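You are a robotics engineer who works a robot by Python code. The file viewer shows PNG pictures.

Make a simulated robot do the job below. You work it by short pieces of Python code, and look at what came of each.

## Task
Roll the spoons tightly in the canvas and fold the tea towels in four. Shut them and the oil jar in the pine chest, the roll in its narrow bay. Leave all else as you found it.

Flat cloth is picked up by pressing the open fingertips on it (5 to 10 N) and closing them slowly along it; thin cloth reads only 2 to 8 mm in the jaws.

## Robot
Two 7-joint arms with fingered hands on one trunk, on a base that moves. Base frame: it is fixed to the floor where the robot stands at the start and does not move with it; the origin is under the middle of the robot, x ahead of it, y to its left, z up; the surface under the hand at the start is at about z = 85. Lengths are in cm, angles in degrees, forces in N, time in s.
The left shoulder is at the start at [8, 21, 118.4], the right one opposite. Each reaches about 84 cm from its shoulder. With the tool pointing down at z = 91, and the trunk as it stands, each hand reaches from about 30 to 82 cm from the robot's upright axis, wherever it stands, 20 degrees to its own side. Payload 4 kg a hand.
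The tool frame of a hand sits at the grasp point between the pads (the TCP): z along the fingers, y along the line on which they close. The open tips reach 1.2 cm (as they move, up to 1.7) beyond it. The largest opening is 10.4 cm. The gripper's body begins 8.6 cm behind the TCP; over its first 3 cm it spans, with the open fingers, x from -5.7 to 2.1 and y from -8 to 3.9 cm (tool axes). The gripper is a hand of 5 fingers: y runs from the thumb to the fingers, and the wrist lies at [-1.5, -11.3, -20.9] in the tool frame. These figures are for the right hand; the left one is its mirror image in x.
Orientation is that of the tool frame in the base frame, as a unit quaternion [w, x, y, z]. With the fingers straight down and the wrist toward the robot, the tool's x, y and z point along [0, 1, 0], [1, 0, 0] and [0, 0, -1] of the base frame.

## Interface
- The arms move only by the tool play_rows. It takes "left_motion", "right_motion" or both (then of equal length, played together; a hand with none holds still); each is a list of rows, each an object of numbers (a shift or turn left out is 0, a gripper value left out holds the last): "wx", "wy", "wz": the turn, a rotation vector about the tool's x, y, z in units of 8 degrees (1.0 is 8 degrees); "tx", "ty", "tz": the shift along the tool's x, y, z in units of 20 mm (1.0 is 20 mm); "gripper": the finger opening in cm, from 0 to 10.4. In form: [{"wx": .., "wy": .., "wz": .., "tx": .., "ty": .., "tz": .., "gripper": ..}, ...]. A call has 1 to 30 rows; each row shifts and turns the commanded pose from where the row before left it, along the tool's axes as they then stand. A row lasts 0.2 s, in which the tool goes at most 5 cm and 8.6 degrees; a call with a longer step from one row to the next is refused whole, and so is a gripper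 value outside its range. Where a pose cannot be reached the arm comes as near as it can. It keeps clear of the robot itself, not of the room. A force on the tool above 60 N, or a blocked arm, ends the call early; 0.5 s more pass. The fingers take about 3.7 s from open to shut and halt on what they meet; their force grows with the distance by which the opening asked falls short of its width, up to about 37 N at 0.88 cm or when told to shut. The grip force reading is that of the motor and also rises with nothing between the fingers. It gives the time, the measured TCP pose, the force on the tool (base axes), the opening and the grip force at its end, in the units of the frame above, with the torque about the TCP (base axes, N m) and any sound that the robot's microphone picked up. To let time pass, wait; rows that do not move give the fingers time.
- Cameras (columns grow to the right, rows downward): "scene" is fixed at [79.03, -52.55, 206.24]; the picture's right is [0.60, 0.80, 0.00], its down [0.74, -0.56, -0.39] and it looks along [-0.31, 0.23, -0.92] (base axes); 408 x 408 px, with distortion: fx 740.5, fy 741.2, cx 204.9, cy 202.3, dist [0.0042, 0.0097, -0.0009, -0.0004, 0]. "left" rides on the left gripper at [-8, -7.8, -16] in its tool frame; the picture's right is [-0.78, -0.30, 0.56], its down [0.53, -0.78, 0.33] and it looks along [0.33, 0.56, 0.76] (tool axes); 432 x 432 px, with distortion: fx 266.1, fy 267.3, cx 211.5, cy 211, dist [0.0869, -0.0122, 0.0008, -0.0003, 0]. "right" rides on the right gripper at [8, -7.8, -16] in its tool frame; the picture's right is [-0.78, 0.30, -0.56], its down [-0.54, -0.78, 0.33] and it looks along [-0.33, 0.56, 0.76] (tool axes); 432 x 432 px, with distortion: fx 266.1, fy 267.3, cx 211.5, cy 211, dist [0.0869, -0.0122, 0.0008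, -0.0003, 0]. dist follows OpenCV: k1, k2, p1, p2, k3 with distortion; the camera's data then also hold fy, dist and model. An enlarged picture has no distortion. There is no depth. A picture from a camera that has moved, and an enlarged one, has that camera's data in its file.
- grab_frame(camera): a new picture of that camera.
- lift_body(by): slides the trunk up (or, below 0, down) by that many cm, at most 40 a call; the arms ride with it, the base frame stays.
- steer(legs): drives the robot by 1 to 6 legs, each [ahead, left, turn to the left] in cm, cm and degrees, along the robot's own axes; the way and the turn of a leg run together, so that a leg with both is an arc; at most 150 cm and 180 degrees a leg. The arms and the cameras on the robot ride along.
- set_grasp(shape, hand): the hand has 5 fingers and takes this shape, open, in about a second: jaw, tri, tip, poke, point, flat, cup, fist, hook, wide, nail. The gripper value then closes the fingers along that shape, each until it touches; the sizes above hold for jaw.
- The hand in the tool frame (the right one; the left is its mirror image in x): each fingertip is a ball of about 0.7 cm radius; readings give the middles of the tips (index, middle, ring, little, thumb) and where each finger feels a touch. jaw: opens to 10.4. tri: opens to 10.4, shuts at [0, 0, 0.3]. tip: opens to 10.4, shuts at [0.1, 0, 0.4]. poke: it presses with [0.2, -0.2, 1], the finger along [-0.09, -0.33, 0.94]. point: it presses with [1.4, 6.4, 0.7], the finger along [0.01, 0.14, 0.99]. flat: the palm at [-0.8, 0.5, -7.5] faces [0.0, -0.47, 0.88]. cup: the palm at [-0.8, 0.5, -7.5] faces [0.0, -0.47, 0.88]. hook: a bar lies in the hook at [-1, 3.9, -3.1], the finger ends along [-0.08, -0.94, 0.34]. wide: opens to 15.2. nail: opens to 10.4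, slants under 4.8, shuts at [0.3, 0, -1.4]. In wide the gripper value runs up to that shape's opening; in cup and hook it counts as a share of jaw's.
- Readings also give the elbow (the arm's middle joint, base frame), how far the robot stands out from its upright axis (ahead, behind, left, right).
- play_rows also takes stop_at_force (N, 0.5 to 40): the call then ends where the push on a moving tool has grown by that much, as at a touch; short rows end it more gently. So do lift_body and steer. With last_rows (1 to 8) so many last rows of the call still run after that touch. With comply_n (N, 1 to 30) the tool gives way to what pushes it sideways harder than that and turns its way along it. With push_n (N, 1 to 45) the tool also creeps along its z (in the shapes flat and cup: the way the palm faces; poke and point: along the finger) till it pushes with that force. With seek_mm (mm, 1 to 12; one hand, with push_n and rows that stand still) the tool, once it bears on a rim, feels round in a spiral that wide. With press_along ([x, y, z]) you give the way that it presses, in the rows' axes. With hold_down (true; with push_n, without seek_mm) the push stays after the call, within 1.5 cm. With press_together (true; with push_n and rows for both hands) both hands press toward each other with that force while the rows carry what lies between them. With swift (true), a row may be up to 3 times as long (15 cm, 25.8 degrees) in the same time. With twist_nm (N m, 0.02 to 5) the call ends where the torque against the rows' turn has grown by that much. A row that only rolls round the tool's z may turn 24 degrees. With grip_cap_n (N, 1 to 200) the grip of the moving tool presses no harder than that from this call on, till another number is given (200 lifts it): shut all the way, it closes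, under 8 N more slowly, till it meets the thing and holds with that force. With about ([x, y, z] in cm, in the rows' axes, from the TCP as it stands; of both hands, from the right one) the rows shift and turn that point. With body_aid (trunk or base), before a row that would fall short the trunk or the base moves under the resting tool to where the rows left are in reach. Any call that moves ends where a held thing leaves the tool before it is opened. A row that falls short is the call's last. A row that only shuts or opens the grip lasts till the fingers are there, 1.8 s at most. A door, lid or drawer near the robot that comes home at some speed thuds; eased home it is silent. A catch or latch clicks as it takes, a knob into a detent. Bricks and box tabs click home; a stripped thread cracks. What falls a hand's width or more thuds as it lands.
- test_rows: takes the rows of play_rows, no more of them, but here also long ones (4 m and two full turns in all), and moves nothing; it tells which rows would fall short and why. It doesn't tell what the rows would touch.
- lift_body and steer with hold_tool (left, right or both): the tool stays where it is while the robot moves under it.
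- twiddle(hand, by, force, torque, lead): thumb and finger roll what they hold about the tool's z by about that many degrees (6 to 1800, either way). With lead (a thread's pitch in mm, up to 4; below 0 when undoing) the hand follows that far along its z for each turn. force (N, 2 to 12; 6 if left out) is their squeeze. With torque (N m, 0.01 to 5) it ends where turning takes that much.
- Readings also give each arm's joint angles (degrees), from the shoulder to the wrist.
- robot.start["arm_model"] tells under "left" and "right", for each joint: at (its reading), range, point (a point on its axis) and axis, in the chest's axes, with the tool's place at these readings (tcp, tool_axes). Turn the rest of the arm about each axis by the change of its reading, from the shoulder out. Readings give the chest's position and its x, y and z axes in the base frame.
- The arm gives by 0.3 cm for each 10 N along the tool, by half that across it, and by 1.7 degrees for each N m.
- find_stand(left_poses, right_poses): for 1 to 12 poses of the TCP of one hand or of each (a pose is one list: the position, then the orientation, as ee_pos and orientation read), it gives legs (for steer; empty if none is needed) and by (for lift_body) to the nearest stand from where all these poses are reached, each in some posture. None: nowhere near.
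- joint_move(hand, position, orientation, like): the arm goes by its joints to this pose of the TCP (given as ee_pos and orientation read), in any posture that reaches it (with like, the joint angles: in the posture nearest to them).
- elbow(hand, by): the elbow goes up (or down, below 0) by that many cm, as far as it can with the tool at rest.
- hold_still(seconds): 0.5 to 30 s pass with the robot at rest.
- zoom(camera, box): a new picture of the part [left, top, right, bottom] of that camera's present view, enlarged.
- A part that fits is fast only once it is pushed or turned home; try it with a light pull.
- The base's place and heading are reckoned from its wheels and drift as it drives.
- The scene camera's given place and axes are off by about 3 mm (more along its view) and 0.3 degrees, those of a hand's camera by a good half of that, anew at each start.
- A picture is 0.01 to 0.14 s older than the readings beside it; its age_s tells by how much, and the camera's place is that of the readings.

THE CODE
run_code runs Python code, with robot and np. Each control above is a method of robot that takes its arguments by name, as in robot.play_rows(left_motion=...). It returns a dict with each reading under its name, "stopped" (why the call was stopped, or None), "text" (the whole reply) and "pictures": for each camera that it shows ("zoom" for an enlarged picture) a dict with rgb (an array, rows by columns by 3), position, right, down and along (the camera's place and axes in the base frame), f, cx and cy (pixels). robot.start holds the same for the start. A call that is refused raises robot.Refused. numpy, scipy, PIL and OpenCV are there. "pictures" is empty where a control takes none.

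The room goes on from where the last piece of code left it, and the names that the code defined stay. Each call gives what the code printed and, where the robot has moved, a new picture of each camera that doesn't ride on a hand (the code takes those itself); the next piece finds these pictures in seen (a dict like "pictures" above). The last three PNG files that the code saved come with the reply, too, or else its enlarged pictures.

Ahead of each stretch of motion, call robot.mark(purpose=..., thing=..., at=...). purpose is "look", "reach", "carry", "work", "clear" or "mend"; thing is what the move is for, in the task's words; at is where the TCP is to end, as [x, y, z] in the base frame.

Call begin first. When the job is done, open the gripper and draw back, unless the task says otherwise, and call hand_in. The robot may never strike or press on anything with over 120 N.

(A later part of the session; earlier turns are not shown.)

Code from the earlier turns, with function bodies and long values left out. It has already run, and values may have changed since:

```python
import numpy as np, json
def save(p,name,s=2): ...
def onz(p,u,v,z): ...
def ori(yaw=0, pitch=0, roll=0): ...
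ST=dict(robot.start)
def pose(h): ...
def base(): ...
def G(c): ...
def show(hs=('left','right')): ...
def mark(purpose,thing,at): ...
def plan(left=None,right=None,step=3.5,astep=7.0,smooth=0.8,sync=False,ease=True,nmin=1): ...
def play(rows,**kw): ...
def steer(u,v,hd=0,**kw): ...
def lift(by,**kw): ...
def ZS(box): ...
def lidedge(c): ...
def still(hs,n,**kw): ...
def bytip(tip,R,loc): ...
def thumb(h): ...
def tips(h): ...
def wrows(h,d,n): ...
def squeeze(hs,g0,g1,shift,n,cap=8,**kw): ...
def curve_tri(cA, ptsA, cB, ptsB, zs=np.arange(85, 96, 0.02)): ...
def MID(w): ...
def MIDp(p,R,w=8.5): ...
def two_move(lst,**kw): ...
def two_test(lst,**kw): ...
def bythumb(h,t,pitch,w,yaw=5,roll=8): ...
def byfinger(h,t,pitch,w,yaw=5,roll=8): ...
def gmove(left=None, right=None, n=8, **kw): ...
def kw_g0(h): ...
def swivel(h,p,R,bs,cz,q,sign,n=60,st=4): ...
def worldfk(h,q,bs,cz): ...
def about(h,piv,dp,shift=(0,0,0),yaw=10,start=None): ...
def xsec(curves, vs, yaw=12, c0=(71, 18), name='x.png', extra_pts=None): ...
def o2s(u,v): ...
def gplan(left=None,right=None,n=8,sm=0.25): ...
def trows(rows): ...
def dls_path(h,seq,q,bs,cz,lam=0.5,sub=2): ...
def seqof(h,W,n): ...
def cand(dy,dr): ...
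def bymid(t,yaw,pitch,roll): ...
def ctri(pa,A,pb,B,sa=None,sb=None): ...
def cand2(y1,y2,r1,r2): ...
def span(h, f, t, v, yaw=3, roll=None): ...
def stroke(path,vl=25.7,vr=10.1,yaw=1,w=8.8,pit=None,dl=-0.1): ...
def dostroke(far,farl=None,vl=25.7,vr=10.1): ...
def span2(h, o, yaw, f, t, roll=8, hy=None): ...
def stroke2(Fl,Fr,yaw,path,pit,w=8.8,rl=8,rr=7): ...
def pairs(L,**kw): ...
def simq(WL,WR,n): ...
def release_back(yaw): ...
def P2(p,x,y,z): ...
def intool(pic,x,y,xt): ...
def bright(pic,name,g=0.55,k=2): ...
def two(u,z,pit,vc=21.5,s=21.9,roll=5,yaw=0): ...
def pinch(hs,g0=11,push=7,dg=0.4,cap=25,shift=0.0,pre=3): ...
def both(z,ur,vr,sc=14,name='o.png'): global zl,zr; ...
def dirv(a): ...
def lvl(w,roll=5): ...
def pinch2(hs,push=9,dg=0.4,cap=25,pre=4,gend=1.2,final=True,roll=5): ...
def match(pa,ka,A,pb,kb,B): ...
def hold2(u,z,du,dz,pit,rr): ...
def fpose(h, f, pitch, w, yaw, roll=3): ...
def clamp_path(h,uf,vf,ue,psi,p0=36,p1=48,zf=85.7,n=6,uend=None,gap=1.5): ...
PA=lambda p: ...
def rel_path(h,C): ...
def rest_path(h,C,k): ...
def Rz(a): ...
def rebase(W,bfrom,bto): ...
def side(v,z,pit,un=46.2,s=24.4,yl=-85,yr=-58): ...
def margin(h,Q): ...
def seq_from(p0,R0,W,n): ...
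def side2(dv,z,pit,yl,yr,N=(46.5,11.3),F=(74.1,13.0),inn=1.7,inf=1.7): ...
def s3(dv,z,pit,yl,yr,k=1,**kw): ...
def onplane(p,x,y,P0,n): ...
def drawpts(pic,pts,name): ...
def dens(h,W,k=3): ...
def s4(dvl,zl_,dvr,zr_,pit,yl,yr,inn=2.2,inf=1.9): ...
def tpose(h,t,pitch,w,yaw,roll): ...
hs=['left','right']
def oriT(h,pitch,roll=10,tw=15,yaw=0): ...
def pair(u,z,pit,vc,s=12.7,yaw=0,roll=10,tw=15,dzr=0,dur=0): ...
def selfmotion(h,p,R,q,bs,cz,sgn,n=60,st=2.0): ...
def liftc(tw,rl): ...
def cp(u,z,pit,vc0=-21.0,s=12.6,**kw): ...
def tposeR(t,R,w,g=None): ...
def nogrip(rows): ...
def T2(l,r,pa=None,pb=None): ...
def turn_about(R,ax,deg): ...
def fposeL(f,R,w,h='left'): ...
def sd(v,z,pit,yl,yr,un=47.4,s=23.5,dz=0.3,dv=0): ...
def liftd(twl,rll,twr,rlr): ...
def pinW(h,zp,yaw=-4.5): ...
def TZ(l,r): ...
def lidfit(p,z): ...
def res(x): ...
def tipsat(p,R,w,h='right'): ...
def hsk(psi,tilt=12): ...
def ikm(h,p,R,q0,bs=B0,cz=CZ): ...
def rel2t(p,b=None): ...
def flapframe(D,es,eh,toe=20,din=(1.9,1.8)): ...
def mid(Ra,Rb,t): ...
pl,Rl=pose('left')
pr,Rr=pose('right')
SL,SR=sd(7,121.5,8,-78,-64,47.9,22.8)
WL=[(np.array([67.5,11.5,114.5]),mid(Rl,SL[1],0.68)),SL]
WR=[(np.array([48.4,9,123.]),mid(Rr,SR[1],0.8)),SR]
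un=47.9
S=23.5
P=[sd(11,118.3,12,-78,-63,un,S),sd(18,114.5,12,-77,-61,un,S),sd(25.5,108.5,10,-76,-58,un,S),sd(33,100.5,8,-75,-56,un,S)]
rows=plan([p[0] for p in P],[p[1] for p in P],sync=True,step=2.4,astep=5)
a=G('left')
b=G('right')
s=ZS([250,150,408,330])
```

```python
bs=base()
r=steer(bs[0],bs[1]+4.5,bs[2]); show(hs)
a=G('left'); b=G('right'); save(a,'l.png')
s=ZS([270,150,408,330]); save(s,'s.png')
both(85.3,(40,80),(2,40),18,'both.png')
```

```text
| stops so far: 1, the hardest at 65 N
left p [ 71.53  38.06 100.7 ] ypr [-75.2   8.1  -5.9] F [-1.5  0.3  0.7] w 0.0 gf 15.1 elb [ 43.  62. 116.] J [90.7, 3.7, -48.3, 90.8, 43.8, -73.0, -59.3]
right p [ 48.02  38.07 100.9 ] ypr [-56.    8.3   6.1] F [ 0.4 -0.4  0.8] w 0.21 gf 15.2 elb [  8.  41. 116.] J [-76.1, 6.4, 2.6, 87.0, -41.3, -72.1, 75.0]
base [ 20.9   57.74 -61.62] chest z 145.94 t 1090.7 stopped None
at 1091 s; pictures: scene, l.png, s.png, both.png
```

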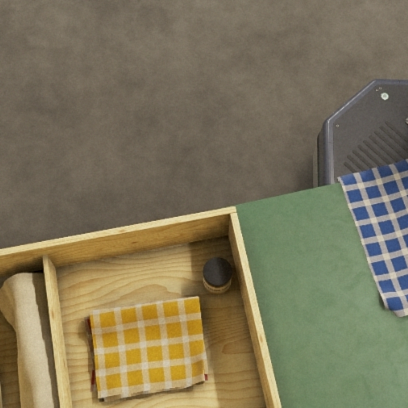

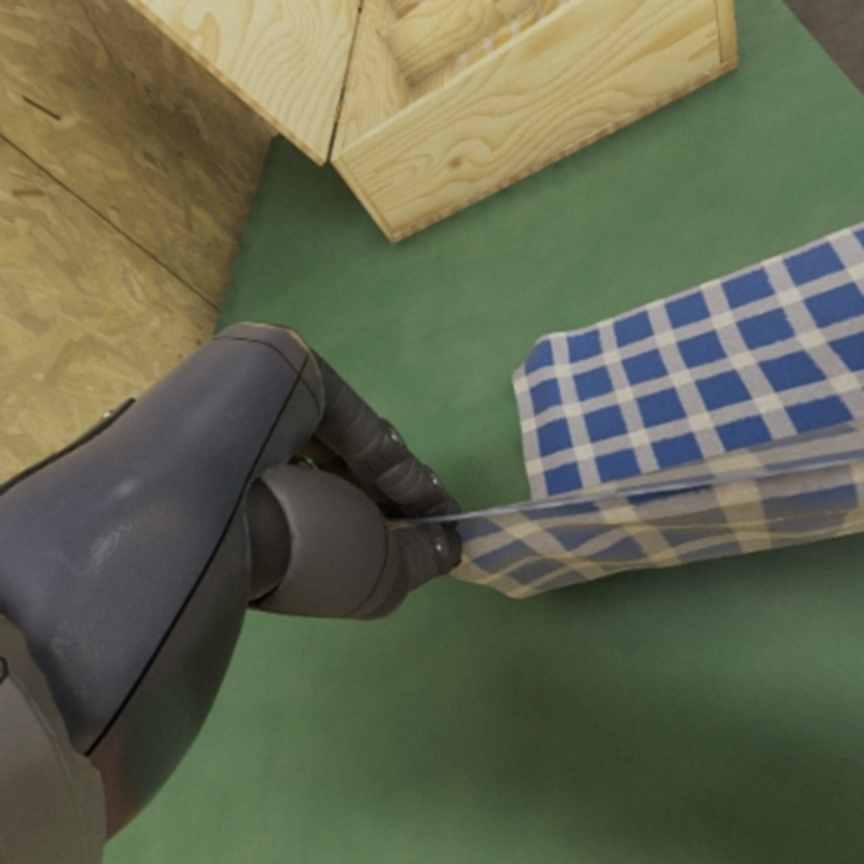

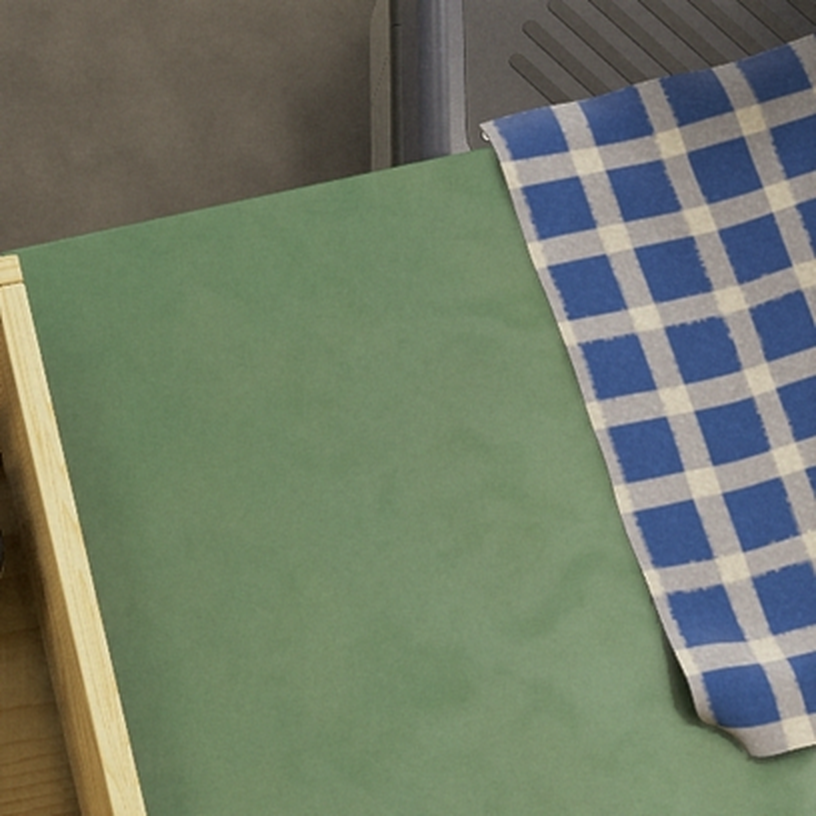

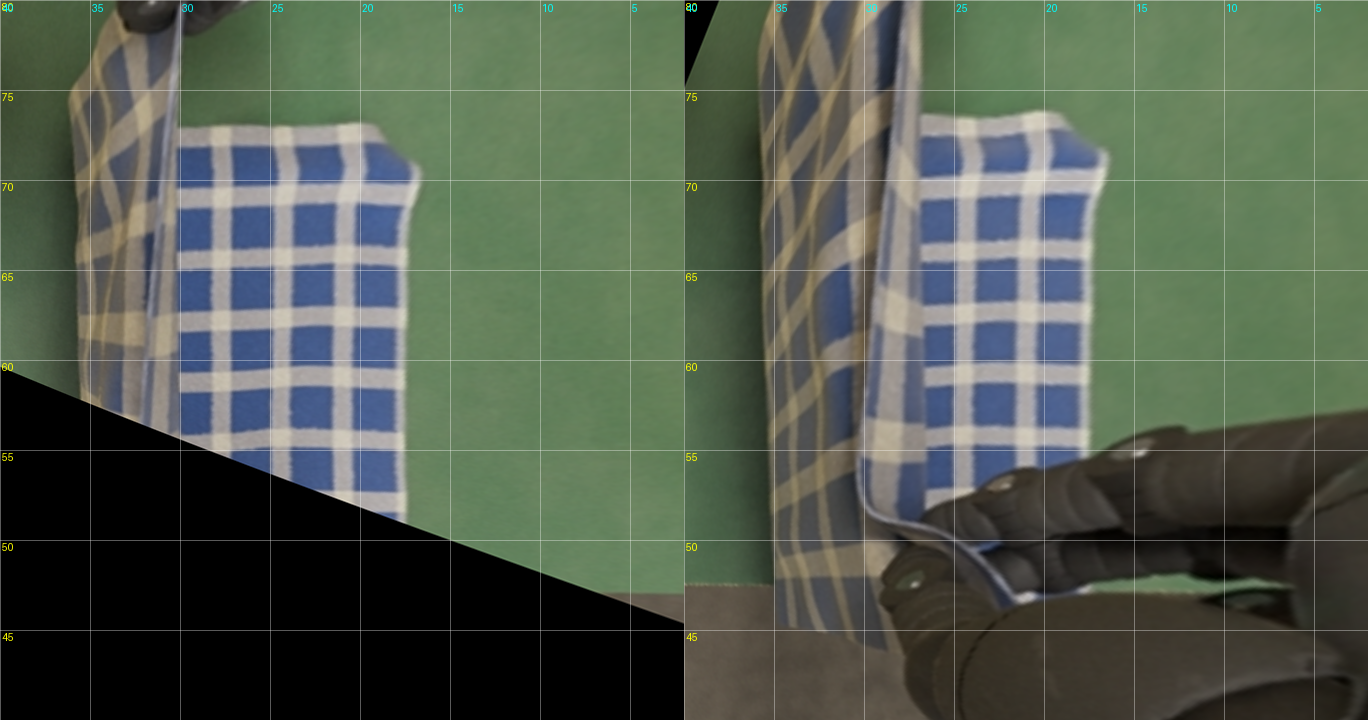

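```python
N=(45.85,17.4); F=(73.3,17.4)
P=[s4(17.0,98.2,17.2,98.4,3,-76,-58),s4(13.0,96.6,13.3,96.8,-3,-77,-60),s4(8.7,93.6,9.1,93.8,-10,-78,-62),s4(5.3,90.0,5.8,90.2,-17,-79,-64)]
simq([(p[0][0],p[0][1],0) for p in P],[(p[1][0],p[1][1],0) for p in P],12)
mark('work','blue tea towel',P[-1][0][0])
rows=plan([p[0] for p in P],[p[1] for p in P],sync=True,step=1.8,astep=4)
if trows(rows): r=play(rows); show(hs)
a=G('left'); b=G('right'); save(a,'l.png'); save(b,'r.png')
both(85.8,(40,80),(8,42),18,'both.png')
```

```text
left
[[ 81.  11. -54.  83.  42. -65. -48.]
 [ 68.  21. -56.  75.  41. -61. -35.]
 [ 51.  32. -56.  59.  43. -56. -25.]
 [ 33.  42. -54.  36.  50. -51. -24.]]
right
[[-71.   8.   7.  83. -35. -68.  70.]
 [-65.  11.  11.  79. -28. -66.  61.]
 [-58.  16.  16.  70. -21. -63.  51.]
 [-51.  23.  19.  56. -17. -59.  43.]]
  | left joints allow a turn about the tool's z of: [20.0, -80.0] / right joints allow a turn about the tool's z of: [60.0, -100.0] / stops so far: 1, the hardest at 65 N
left p [71.44 22.39 89.91] ypr [-78.7 -17.3  -5.9] F [-2.3  3.3  1.6] w 0.0 gf 14.7 elb [ 60.  53. 122.] J [32.9, 40.8, -52.3, 37.3, 47.3, -52.2, -23.0]
right p [48.12 22.89 90.13] ypr [-64.1 -17.1   6.1] F [ 0.7  1.7 -1.2] w 0.21 gf 15.4 elb [ 16.  40. 118.] J [-49.8, 22.7, 17.8, 56.3, -16.2, -59.2, 43.3]
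base [ 20.89  57.73 -61.62] chest z 145.94 t 1094.3 stopped None
at 1094 s; pictures: scene, l.png, r.png, both.png
```

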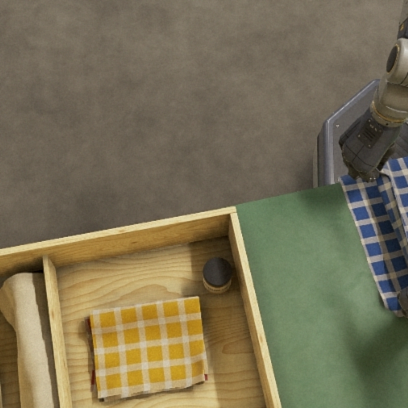

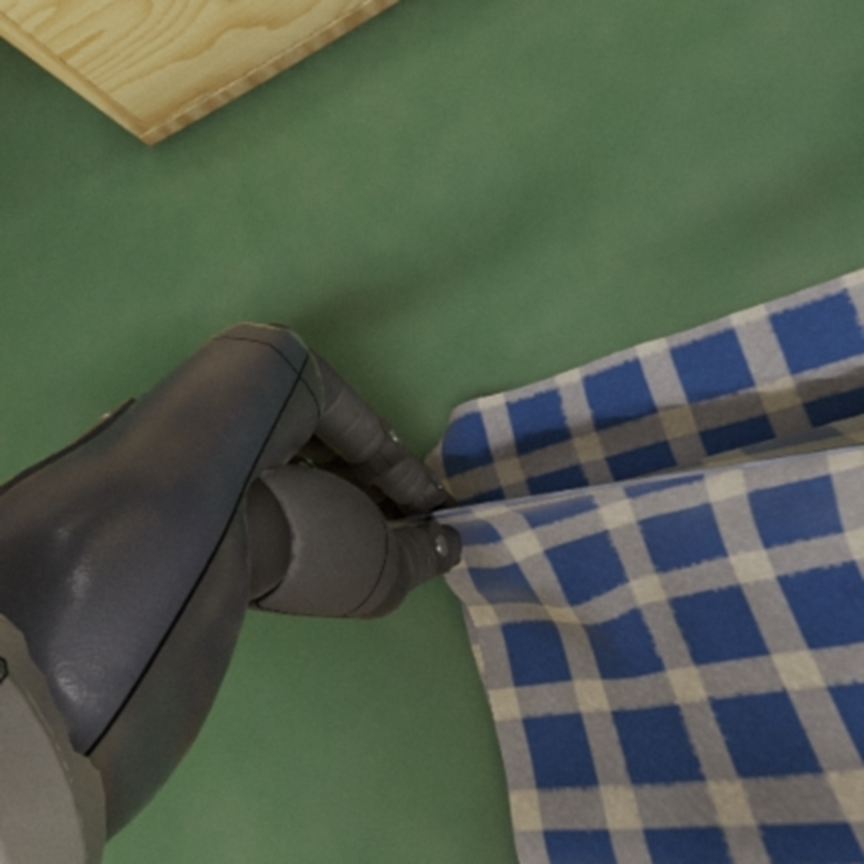

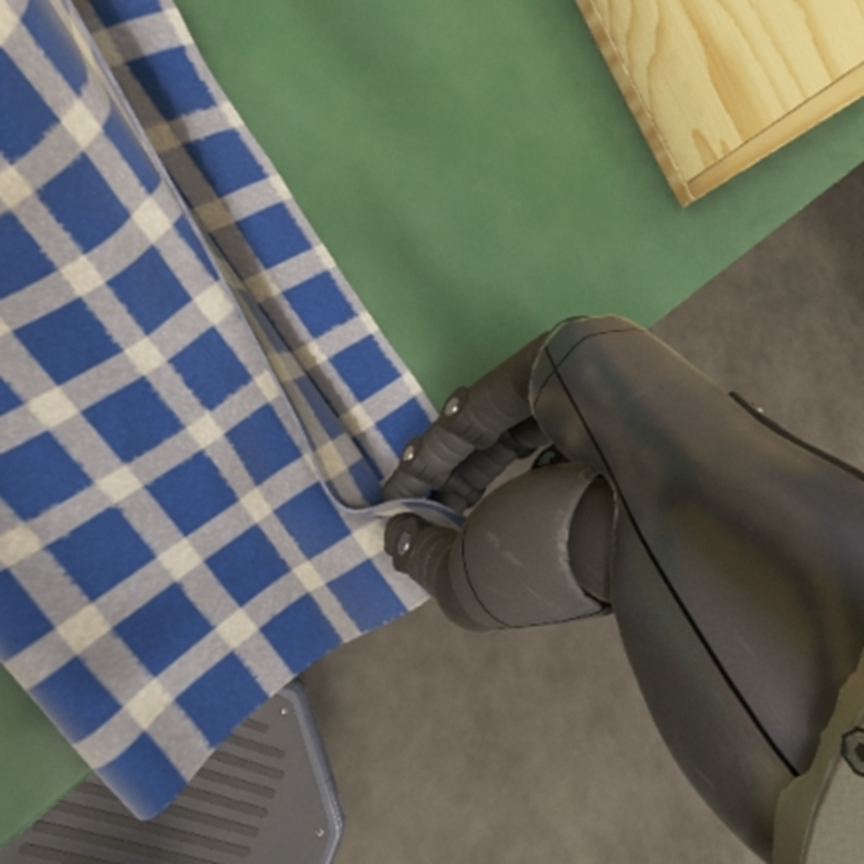

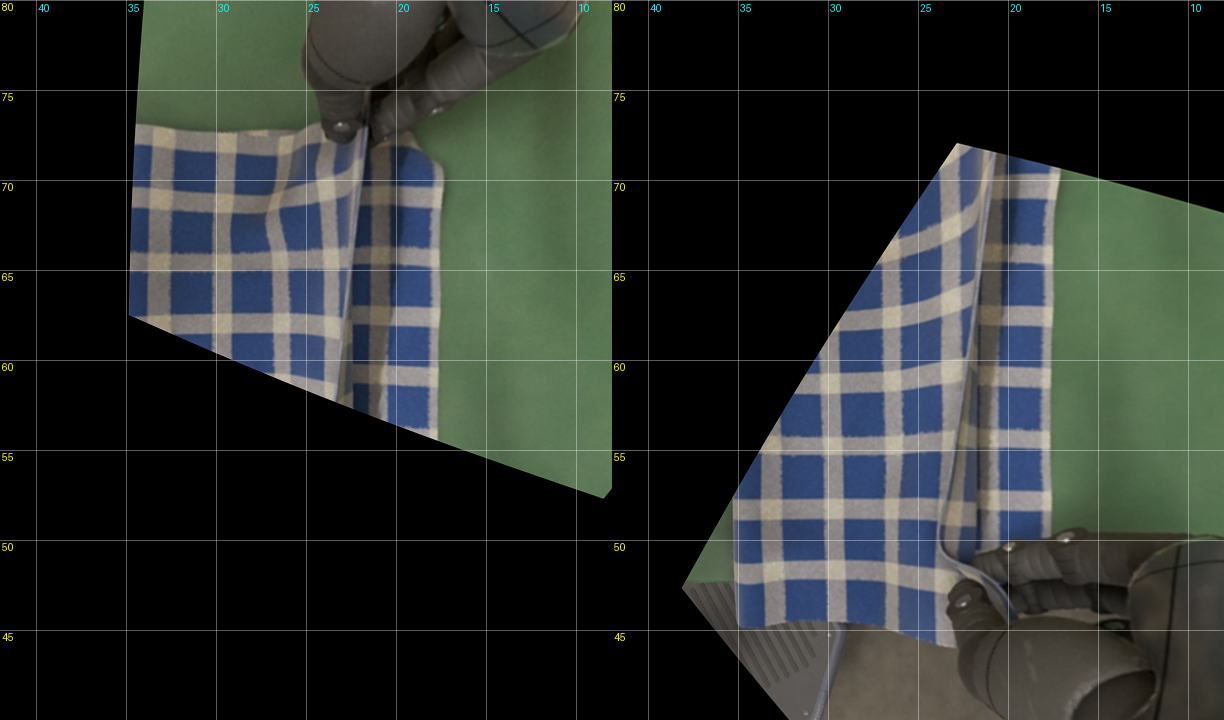

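```python
fl,fr=s4(3.3,87.6,3.8,87.7,-17,-80,-66)
def thumbof(p,R,w=0.1): return p+R@np.array([0,-(w/2+0.8),0.3])
tl_,tr_=thumbof(*fl),thumbof(*fr); print(tl_.round(2),tr_.round(2))
def pinS(h,t,yaw,roll):
    W=[]
    for z,pit,w,g in ((86.7,-5,0.2,0),(86.2,2,1.2,1.2),(86.1,7,3.0,3.0),(86.1,10,4.6,4.6)):
        q=tpose(h,(t[0],t[1]-0.1,z),pit,w,yaw,roll); W.append((q[0],q[1],g))
    return W
WL=[(fl[0],fl[1],0)]+pinS('left',tl_,-80,-6); WR=[(fr[0],fr[1],0)]+pinS('right',tr_,-66,6)
simq(WL,WR,15)
rows=gplan(WL,WR,n=15)
for h in hs:
    for i in range(6): rows[h+'_motion'][i].pop('gripper')
if trows(rows):
    play({k:v[:6] for k,v in rows.items()}); 
    mark('clear','blue tea towel',WL[-1][0])
    play({k:v[6:] for k,v in rows.items()}); show(hs)
for h in hs: print(h,np.round(tips(h),1))
a=G('left'); b=G('right'); save(a,'l.png'); save(b,'r.png')
both(85.8,(40,80),(8,42),18,'both.png')
```

```text
[71.21 21.58 87.56] [47.71 22.04 87.66]
left
[[ 22.  46. -48.  19.  56. -45. -32.]
 [ 31.  37. -46.  30.  59. -37. -43.]
 [ 32.  34. -42.  31.  67. -33. -55.]
 [ 32.  33. -38.  30.  75. -31. -67.]
 [ 31.  32. -35.  28.  81. -31. -74.]]
right
[[-47.  26.  19.  47. -18. -53.  44.]
 [-51.  20.  16.  50. -31. -44.  59.]
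 [-53.  18.  14.  49. -42. -40.  71.]
 [-53.  17.  13.  48. -51. -38.  80.]
 [-53.  17.  13.  47. -57. -37.  85.]]
  | left joints allow a turn about the tool's z of: [20.0, -90.0] / right joints allow a turn about the tool's z of: [60.0, -100.0] / stops so far: 1, the hardest at 65 N
  | left joints allow a turn about the tool's z of: [20.0, -10.0] / right joints allow a turn about the tool's z of: [60.0, -20.0] / stops so far: 1, the hardest at 65 N
left p [71.78 18.49 86.92] ypr [-80.2   9.9  -6.1] F [-0.3  2.9  2.6] w 4.46 gf 0.1 elb [ 57.  55. 120.] J [32.4, 31.8, -37.6, 30.3, 80.6, -30.6, -72.7]
right p [48.91 19.18 86.9 ] ypr [-65.9   9.8   6.1] F [0.4 1.5 0.9] w 4.64 gf 0.0 elb [ 13.  40. 117.] J [-53.0, 16.6, 12.3, 48.0, -56.1, -36.9, 84.1]
base [ 20.89  57.73 -61.62] chest z 145.93 t 1098.2 stopped None
left [[71.6 15.4 87. ]
 [73.3 15.6 86.9]
 [75.1 16.  87.1]
 [76.5 16.2 88.2]
 [71.2 21.5 86.1]]
right [[50.6 16.7 87.1]
 [49.2 15.9 86.9]
 [47.6 15.2 87.2]
 [46.2 14.6 88.2]
 [47.7 21.9 86.1]]
at 1098 s; pictures: scene, l.png, r.png, both.png
```

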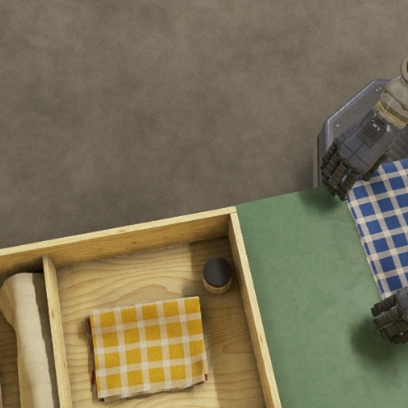

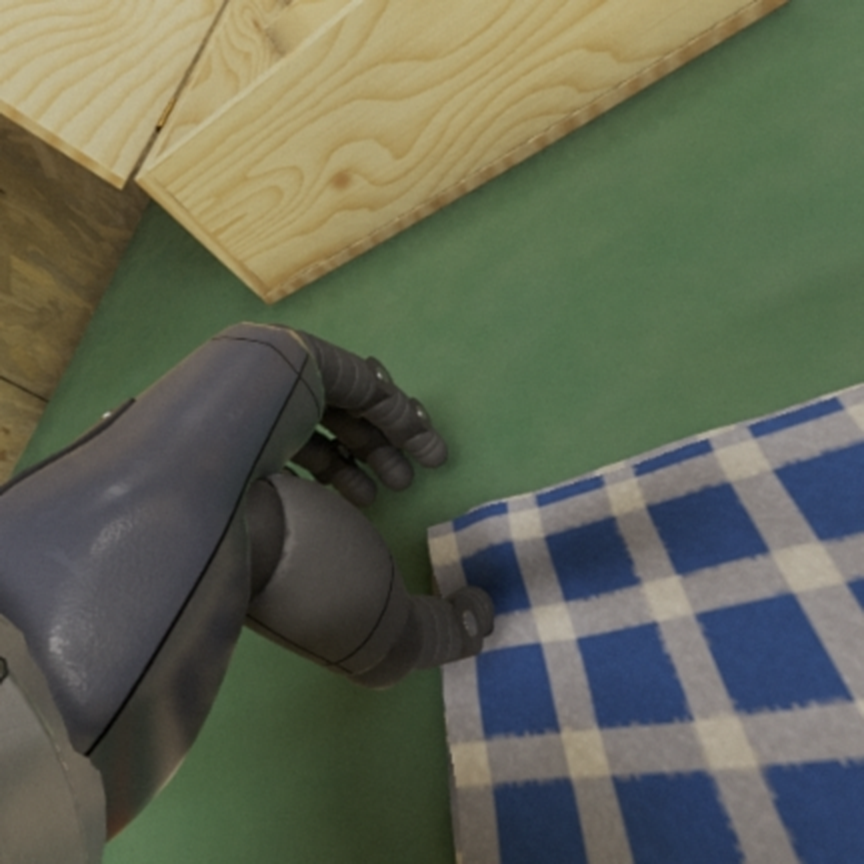

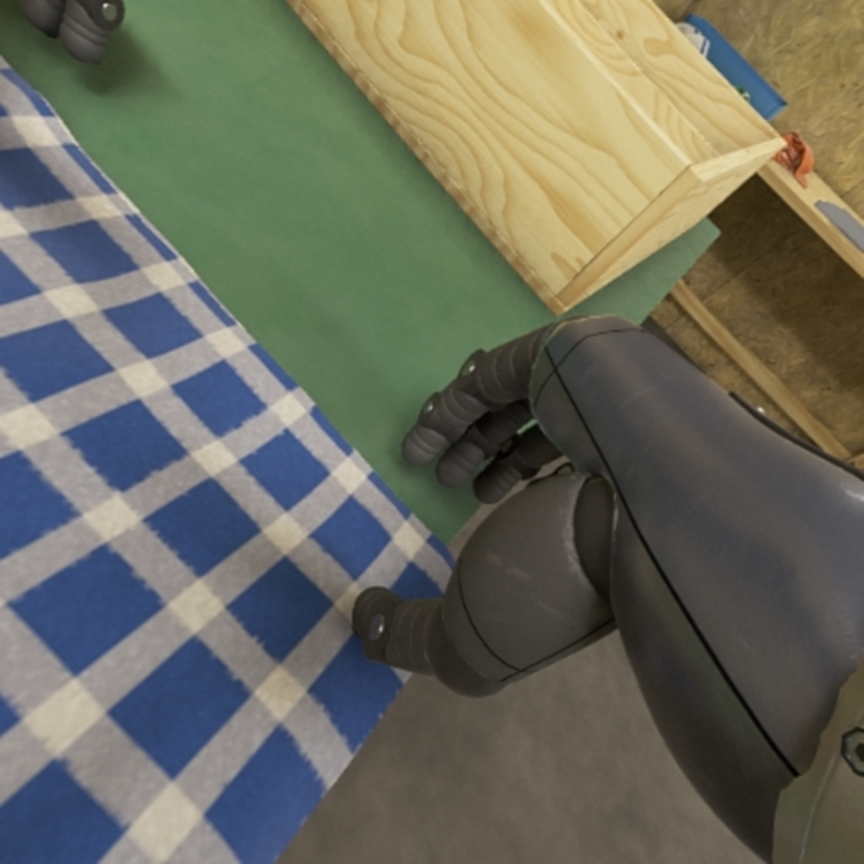

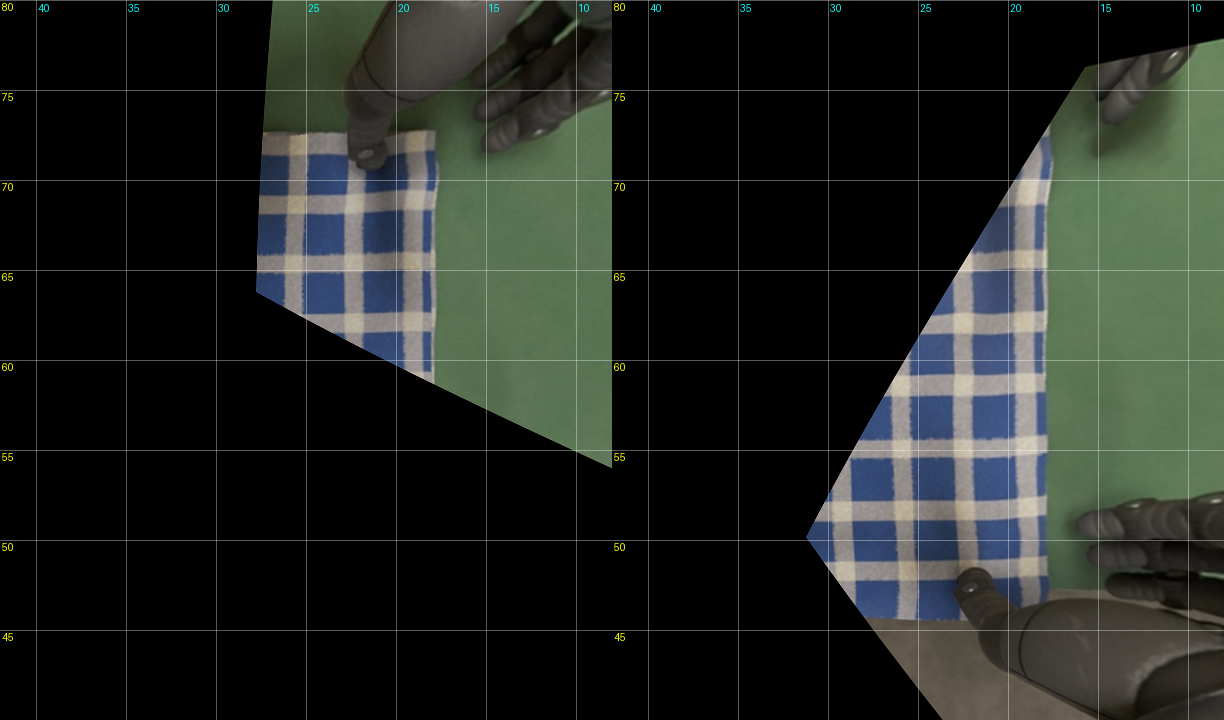

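```python
bs=base(); hd=bs[2]
pl,Rl=pose('left'); pr,Rr=pose('right')
WL=[(pl+np.array([0,-0.3,4]),Rl),(np.array([64,16,99.]),ori(hd-20,12,-3)),(rel2t((52,7.5,107)),ori(hd-20,14,0))]
WR=[(pr+np.array([0,-0.3,4]),Rr),(np.array([44.5,13,99.]),ori(hd+8,12,3)),(rel2t((52,-7.5,107)),ori(hd+20,14,0))]
mark('clear','blue tea towel',WR[-1][0])
rows=plan(WL,WR,sync=True)
if trows(rows):
    play(rows)
    mark('reach','blue tea towel',(45.2,19,93))
    r=steer(-6.8,26.5,0); r=lift(-13); show(hs)
a=G('left'); b=G('right'); save(a,'l.png'); save(b,'r.png')
both(85.4,(40,80),(8,42),18,'both.png')
```

```text
| left joints allow a turn about the tool's z of: [200.0, -190.0] / right joints allow a turn about the tool's z of: [190.0, -190.0] / stops so far: 1, the hardest at 65 N
  | stops so far: 1, the hardest at 65 N
  | stops so far: 1, the hardest at 65 N
left p [44.29 31.57 94.07] ypr [-22.3  14.3   0.1] F [-1.1 -1.4  2.2] w 4.49 gf 0.0 elb [  3.  50. 103.] J [29.5, 8.3, -47.4, 97.2, 6.7, -51.3, -0.7]
right p [43.65 16.65 94.07] ypr [17.7 14.3 -0.2] F [-0.1 -0.2 -0.2] w 4.63 gf 0.0 elb [ -0.   7. 103.] J [-29.9, 6.4, 19.0, 97.0, 7.4, -52.4, -12.2]
base [-8.08 26.81 -3.02] chest z 132.92 t 1106.7 stopped None
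at 1107 s; pictures: scene, l.png, r.png, both.png
```

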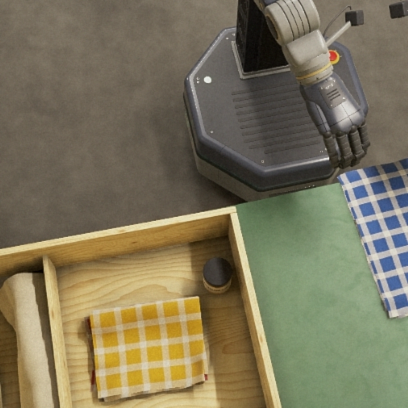

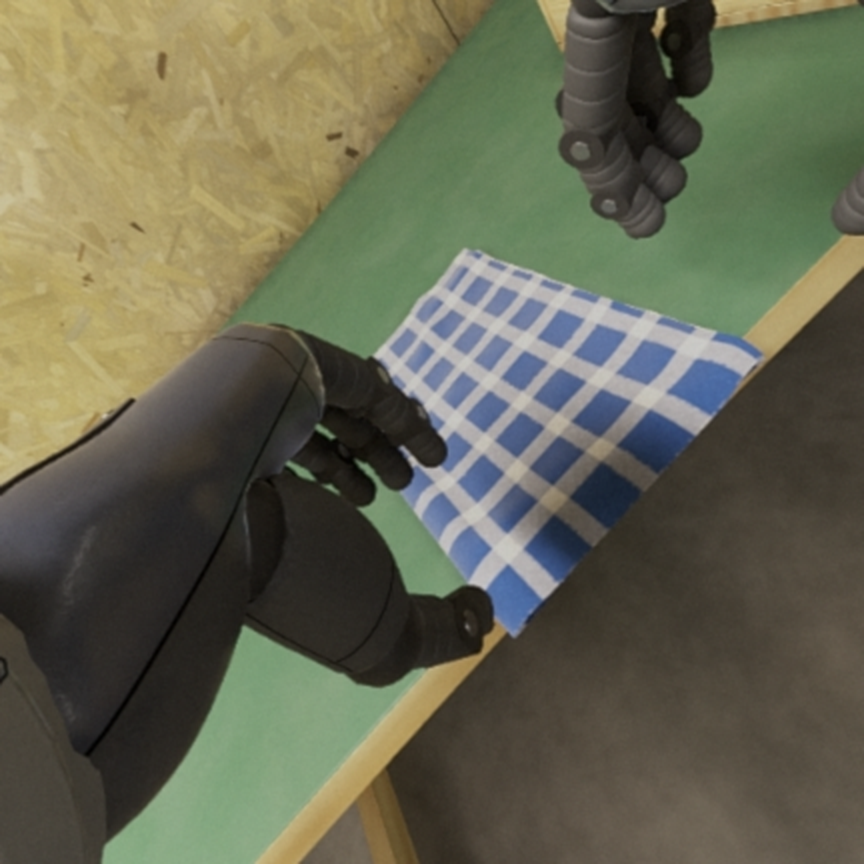

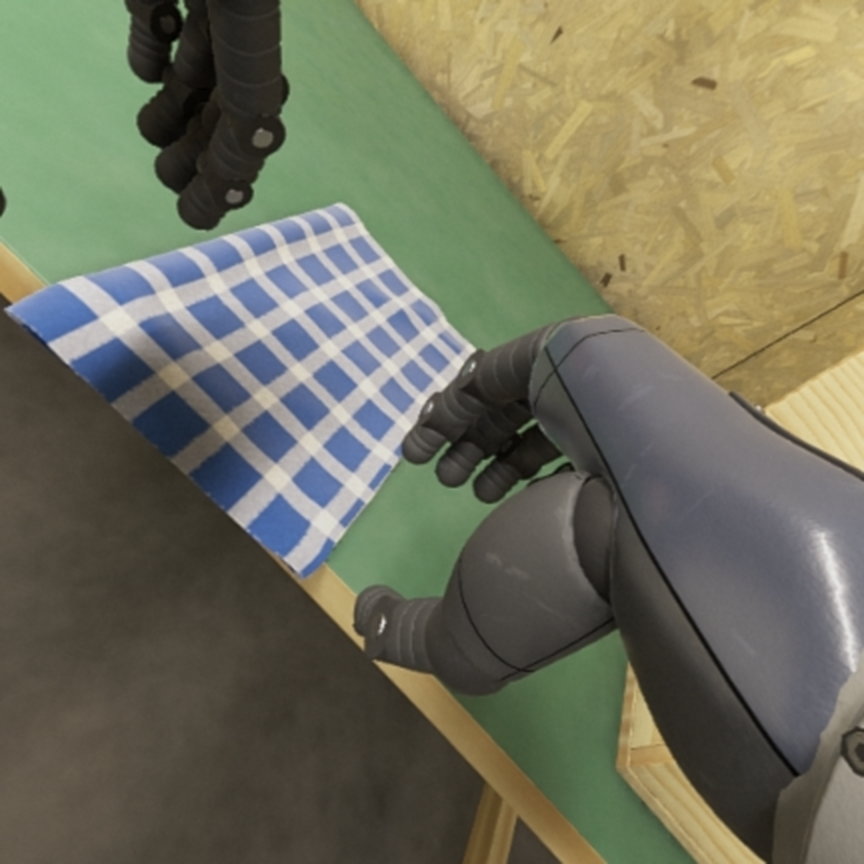

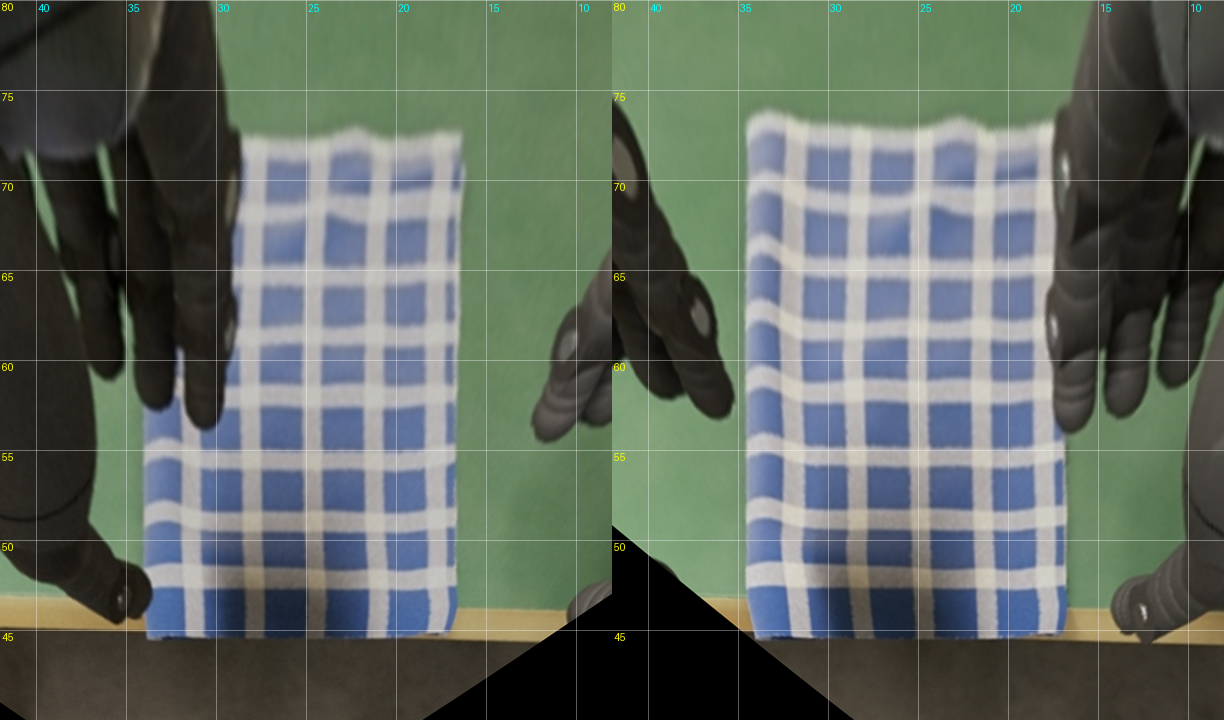

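```python
print('edge L',onz(a,415/2,672/2,85).round(2),onz(a,745/2,338/2,85).round(2),onz(a,258/2,862/2,85).round(2))
print('edge R',onz(b,50/2,282/2,85).round(2),onz(b,328/2,567/2,85).round(2),onz(b,608/2,862/2,85).round(2))
print('corners',T2((514,637),(6,309),a,b),T2((762,356),(305,577),a,b))
VF={'left':31.8,'right':18.9}; UE={'left':47.1,'right':46.7}
Cc={h:clamp_path(h,UE[h]+1.35,VF[h],UE[h],22,zf=85.95) for h in hs}
for h in hs: print(h,[ (np.round(w[0],1).tolist(),w[2]) for w in (Cc[h][0],Cc[h][-1])])
PRE={h:fpose(h,(UE[h]+1.2,VF[h],87.0),36,4.2,-22 if h=='left' else 22,0) for h in hs}
WL=[(PRE['left'][0]+np.array([-1.6,0,3.0]),ori(-22,28,0),4.3),PRE['left']]; WR=[(PRE['right'][0]+np.array([-1.6,0,3.0]),ori(21,28,0),4.3),PRE['right']]
simq(WL+[Cc['left'][0],Cc['left'][-1]],WR+[Cc['right'][0],Cc['right'][-1]],16)
print(trows(gplan(WL+[Cc['left'][0],Cc['left'][-1]],WR+[Cc['right'][0],Cc['right'][-1]],n=20)))
```

```text
edge L [47.53 39.05 85.  ] [46.35 16.38 85.  ] [47.3  50.87 85.  ]
edge R [47.34 34.89 85.  ] [46.48 16.26 85.  ] [46.01 -4.47 85.  ]
corners ([44.2, 33.7, 85.9], 0.04) ([45.3, 16.8, 84.8], 0.05)
left [([46.7, 32.2, 85.1], np.float64(2.4)), ([46.2, 31.9, 85.4], np.float64(0.78))]
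right [([46.3, 18.5, 85.1], np.float64(2.4)), ([45.8, 18.8, 85.4], np.float64(0.78))]
left
[[  35.   -4.  -42.   87.   26.  -22.  -33.]
 [  27.   -2.  -34.   74.   89.  -11.  -94.]
 [  26.    0.  -36.   71.   97.   -9.  -99.]
 [  29.   -1.  -37.   64.  154.  -24. -158.]]
right
[[ -30.   -1.   18.   85.   31.  -22.  -34.]
 [ -29.    1.   20.   72.   89.  -15.  -94.]
 [ -29.    3.   21.   69.   91.  -15.  -97.]
 [ -33.    2.   24.   61.  142.  -27. -147.]]
True
at 1107 s; pictures: scene
```

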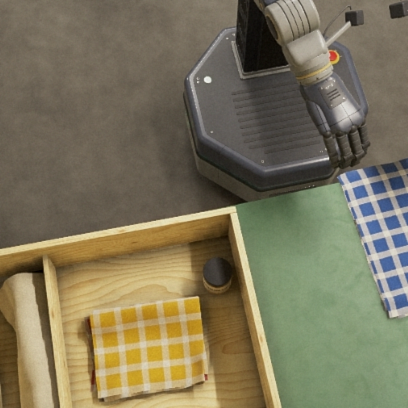

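```python
VF={'left':31.7,'right':19.0}; UE={'left':47.0,'right':46.55}; YW={'left':-22,'right':22}
PRE={h:fpose(h,(UE[h]+0.9,VF[h],87.1),36,4.2,YW[h],0) for h in hs}
W={h:[(PRE[h][0]+np.array([-1.8,0,2.6]),ori(YW[h],28,0)),(PRE[h][0],PRE[h][1])] for h in hs}
mark('reach','blue tea towel',PRE['right'][0])
rows=plan(W['left'],W['right'],sync=True,step=1.8,astep=3.5)
if trows(rows): play(rows); show(hs)
for h in hs: print(h,np.round(tips(h),1))
a=G('left'); b=G('right'); save(a,'l.png'); save(b,'r.png')
```

```text
| left joints allow a turn about the tool's z of: [290.0, -310.0] / right joints allow a turn about the tool's z of: [320.0, -290.0] / stops so far: 1, the hardest at 65 N
left p [45.52 32.45 85.68] ypr [-22.3  36.1   0.3] F [-1.2  0.1  2.6] w 4.49 gf 0.1 elb [ -3.  47. 103.] J [23.3, -3.6, -30.0, 75.6, 89.8, -11.5, -95.6]
right p [45.04 18.3  85.68] ypr [22.  35.8  0.1] F [ 0.2 -0.5  1.5] w 4.63 gf 0.0 elb [ -3.   5. 103.] J [-31.9, -0.9, 21.2, 73.7, 88.7, -13.6, -92.6]
base [-8.08 26.81 -3.02] chest z 132.92 t 1108.7 stopped None
left [[47.8 30.8 87.1]
 [48.4 32.4 87.2]
 [48.9 34.1 87.4]
 [48.9 35.6 88.5]
 [43.4 33.4 83.5]]
right [[47.2 19.8 87.1]
 [48.  18.3 87.1]
 [48.5 16.6 87.5]
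 [48.5 15.1 88.6]
 [42.9 17.4 83.6]]
at 1109 s; pictures: scene, l.png, r.png
```

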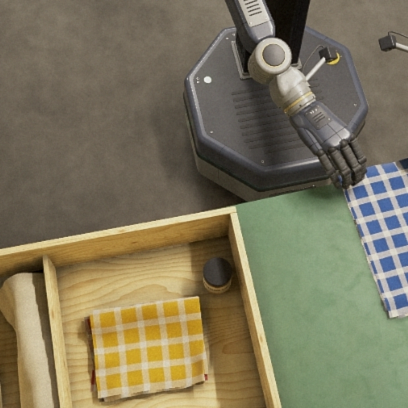

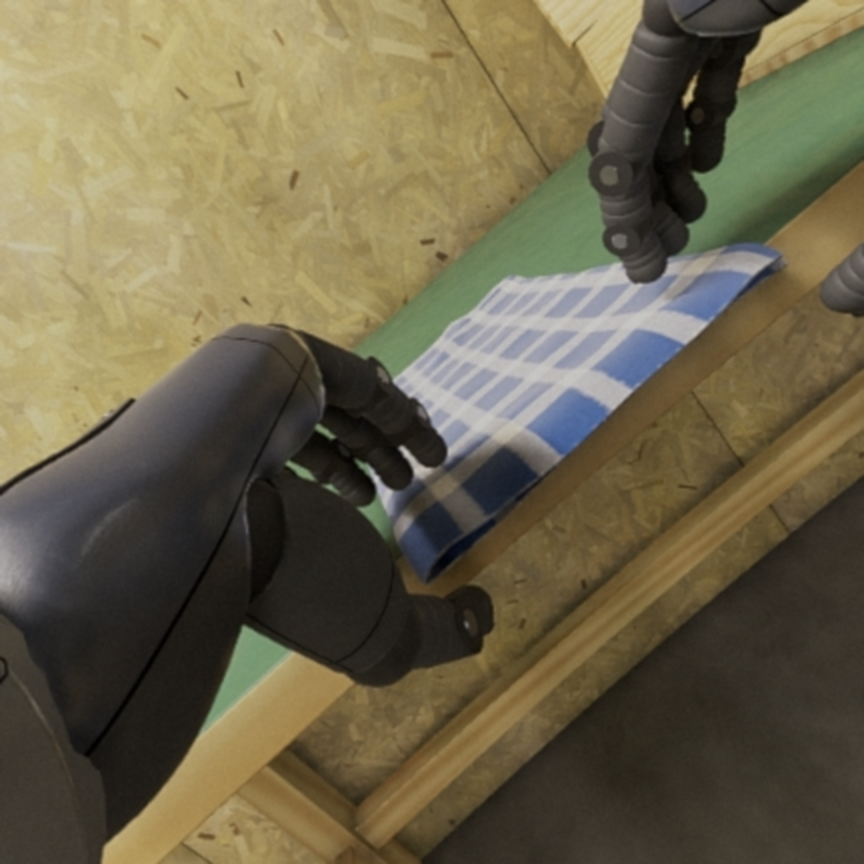

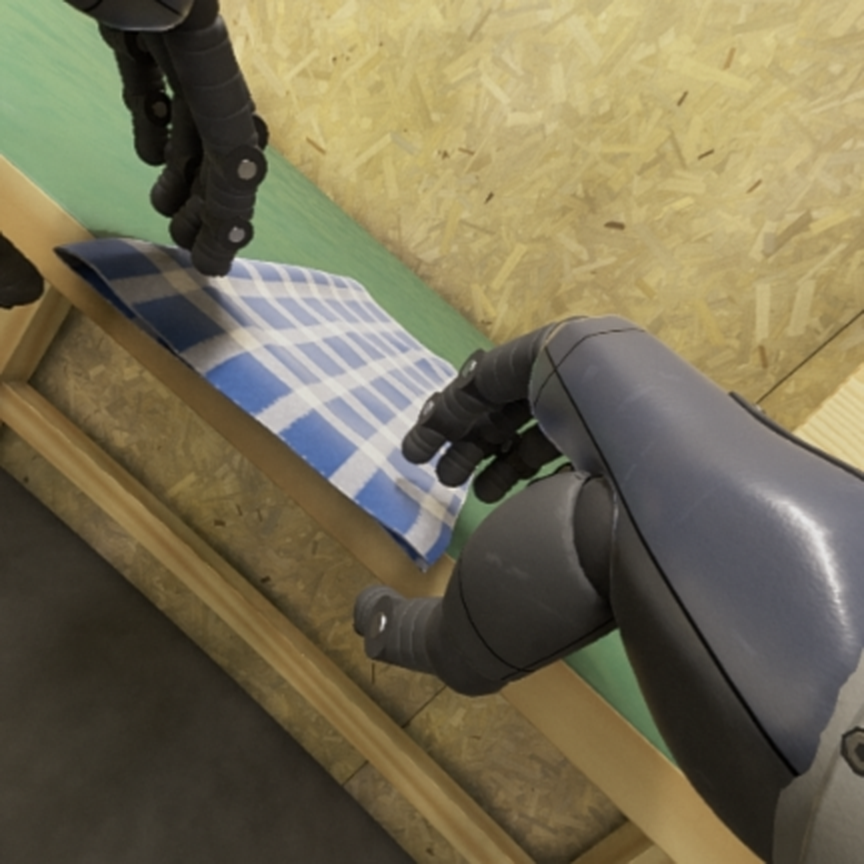

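```python
g0={h:fpose(h,(UE[h]+0.9,VF[h],86.15),36,2.8,YW[h],0) for h in hs}
r=play(gplan([g0['left']],[g0['right']],n=5),stop_at_force=7); show(hs)
r=still(hs,3,push_n=4,press_along=PA(36))
W={}
for h in hs:
    T=tips(h); print(h,np.round(T,1)); zf=(T[0][2]+T[1][2])/2
    W[h]=[fpose(h,(UE[h]+0.6,VF[h],zf),39,2.0,YW[h],0),fpose(h,(UE[h]+0.3,VF[h],zf),42,1.35,YW[h],0)]
mark('work','blue tea towel',W['right'][-1][0])
rows=gplan(W['left'],W['right'],n=6)
if trows(rows): r=play(rows,push_n=4,press_along=PA(40)); show(hs)
for h in hs: print(h,np.round(tips(h),1))
a=G('left'); b=G('right'); save(a,'l.png'); save(b,'r.png')
```

```text
| left joints allow a turn about the tool's z of: [290.0, 0.0] / right joints allow a turn about the tool's z of: [10.0, -290.0] / stops so far: 1, the hardest at 65 N
left p [46.01 32.17 85.26] ypr [-21.8  36.   -0.1] F [-0.7 -0.5  2.2] w 2.68 gf 10.6 elb [ -2.  47. 103.] J [22.9, -2.3, -31.0, 73.8, 94.1, -10.2, -98.4]
right p [45.56 18.53 85.25] ypr [22.  35.8  0.1] F [-0.1 -0.7 -1.2] w 3.23 gf 10.2 elb [ -3.   5. 103.] J [-31.6, 0.5, 21.3, 71.7, 91.3, -13.9, -95.8]
base [-8.08 26.81 -3.02] chest z 132.92 t 1110.2 stopped None
  | left joints allow a turn about the tool's z of: [290.0, 0.0] / right joints allow a turn about the tool's z of: [10.0, -290.0] / stops so far: 1, the hardest at 65 N / stopped in row 3 (left hand): the held thing left the tool; the commanded pose is now the measured one
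left [[47.8 30.9 86.1]
 [48.3 32.5 86. ]
 [48.7 34.1 86.4]
 [48.8 35.8 87.4]
 [44.6 32.8 83.6]]
right [[47.4 19.9 85.8]
 [47.8 18.2 85.9]
 [48.3 16.8 86.3]
 [48.4 15.1 87.4]
 [44.2 18.  83.5]]
  | left joints allow a turn about the tool's z of: [300.0, 0.0] / right joints allow a turn about the tool's z of: [0.0, -300.0] / stops so far: 1, the hardest at 65 N
left p [45.97 31.93 85.26] ypr [-22.   42.2   0. ] F [-1.5 -0.5  4.3] w 1.48 gf 11.4 elb [ -2.  47. 103.] J [28.2, -2.9, -35.7, 69.3, 135.7, -16.2, -140.7]
right p [45.53 18.73 85.17] ypr [22.  41.7  0. ] F [0.5 0.3 1.9] w 1.91 gf 9.2 elb [ -3.   5. 103.] J [-32.1, 0.1, 21.7, 67.4, 127.0, -17.8, -131.2]
base [-8.08 26.81 -3.02] chest z 132.92 t 1113.4 stopped None
left [[46.8 31.1 85.8]
 [47.4 32.5 86. ]
 [47.8 34.2 86.1]
 [47.7 35.8 87.1]
 [45.7 31.9 85.1]]
right [[46.5 19.8 86. ]
 [47.2 18.2 86. ]
 [47.5 16.6 86. ]
 [47.5 14.8 87. ]
 [44.8 18.4 84.1]]
at 1114 s; pictures: scene, l.png, r.png
```

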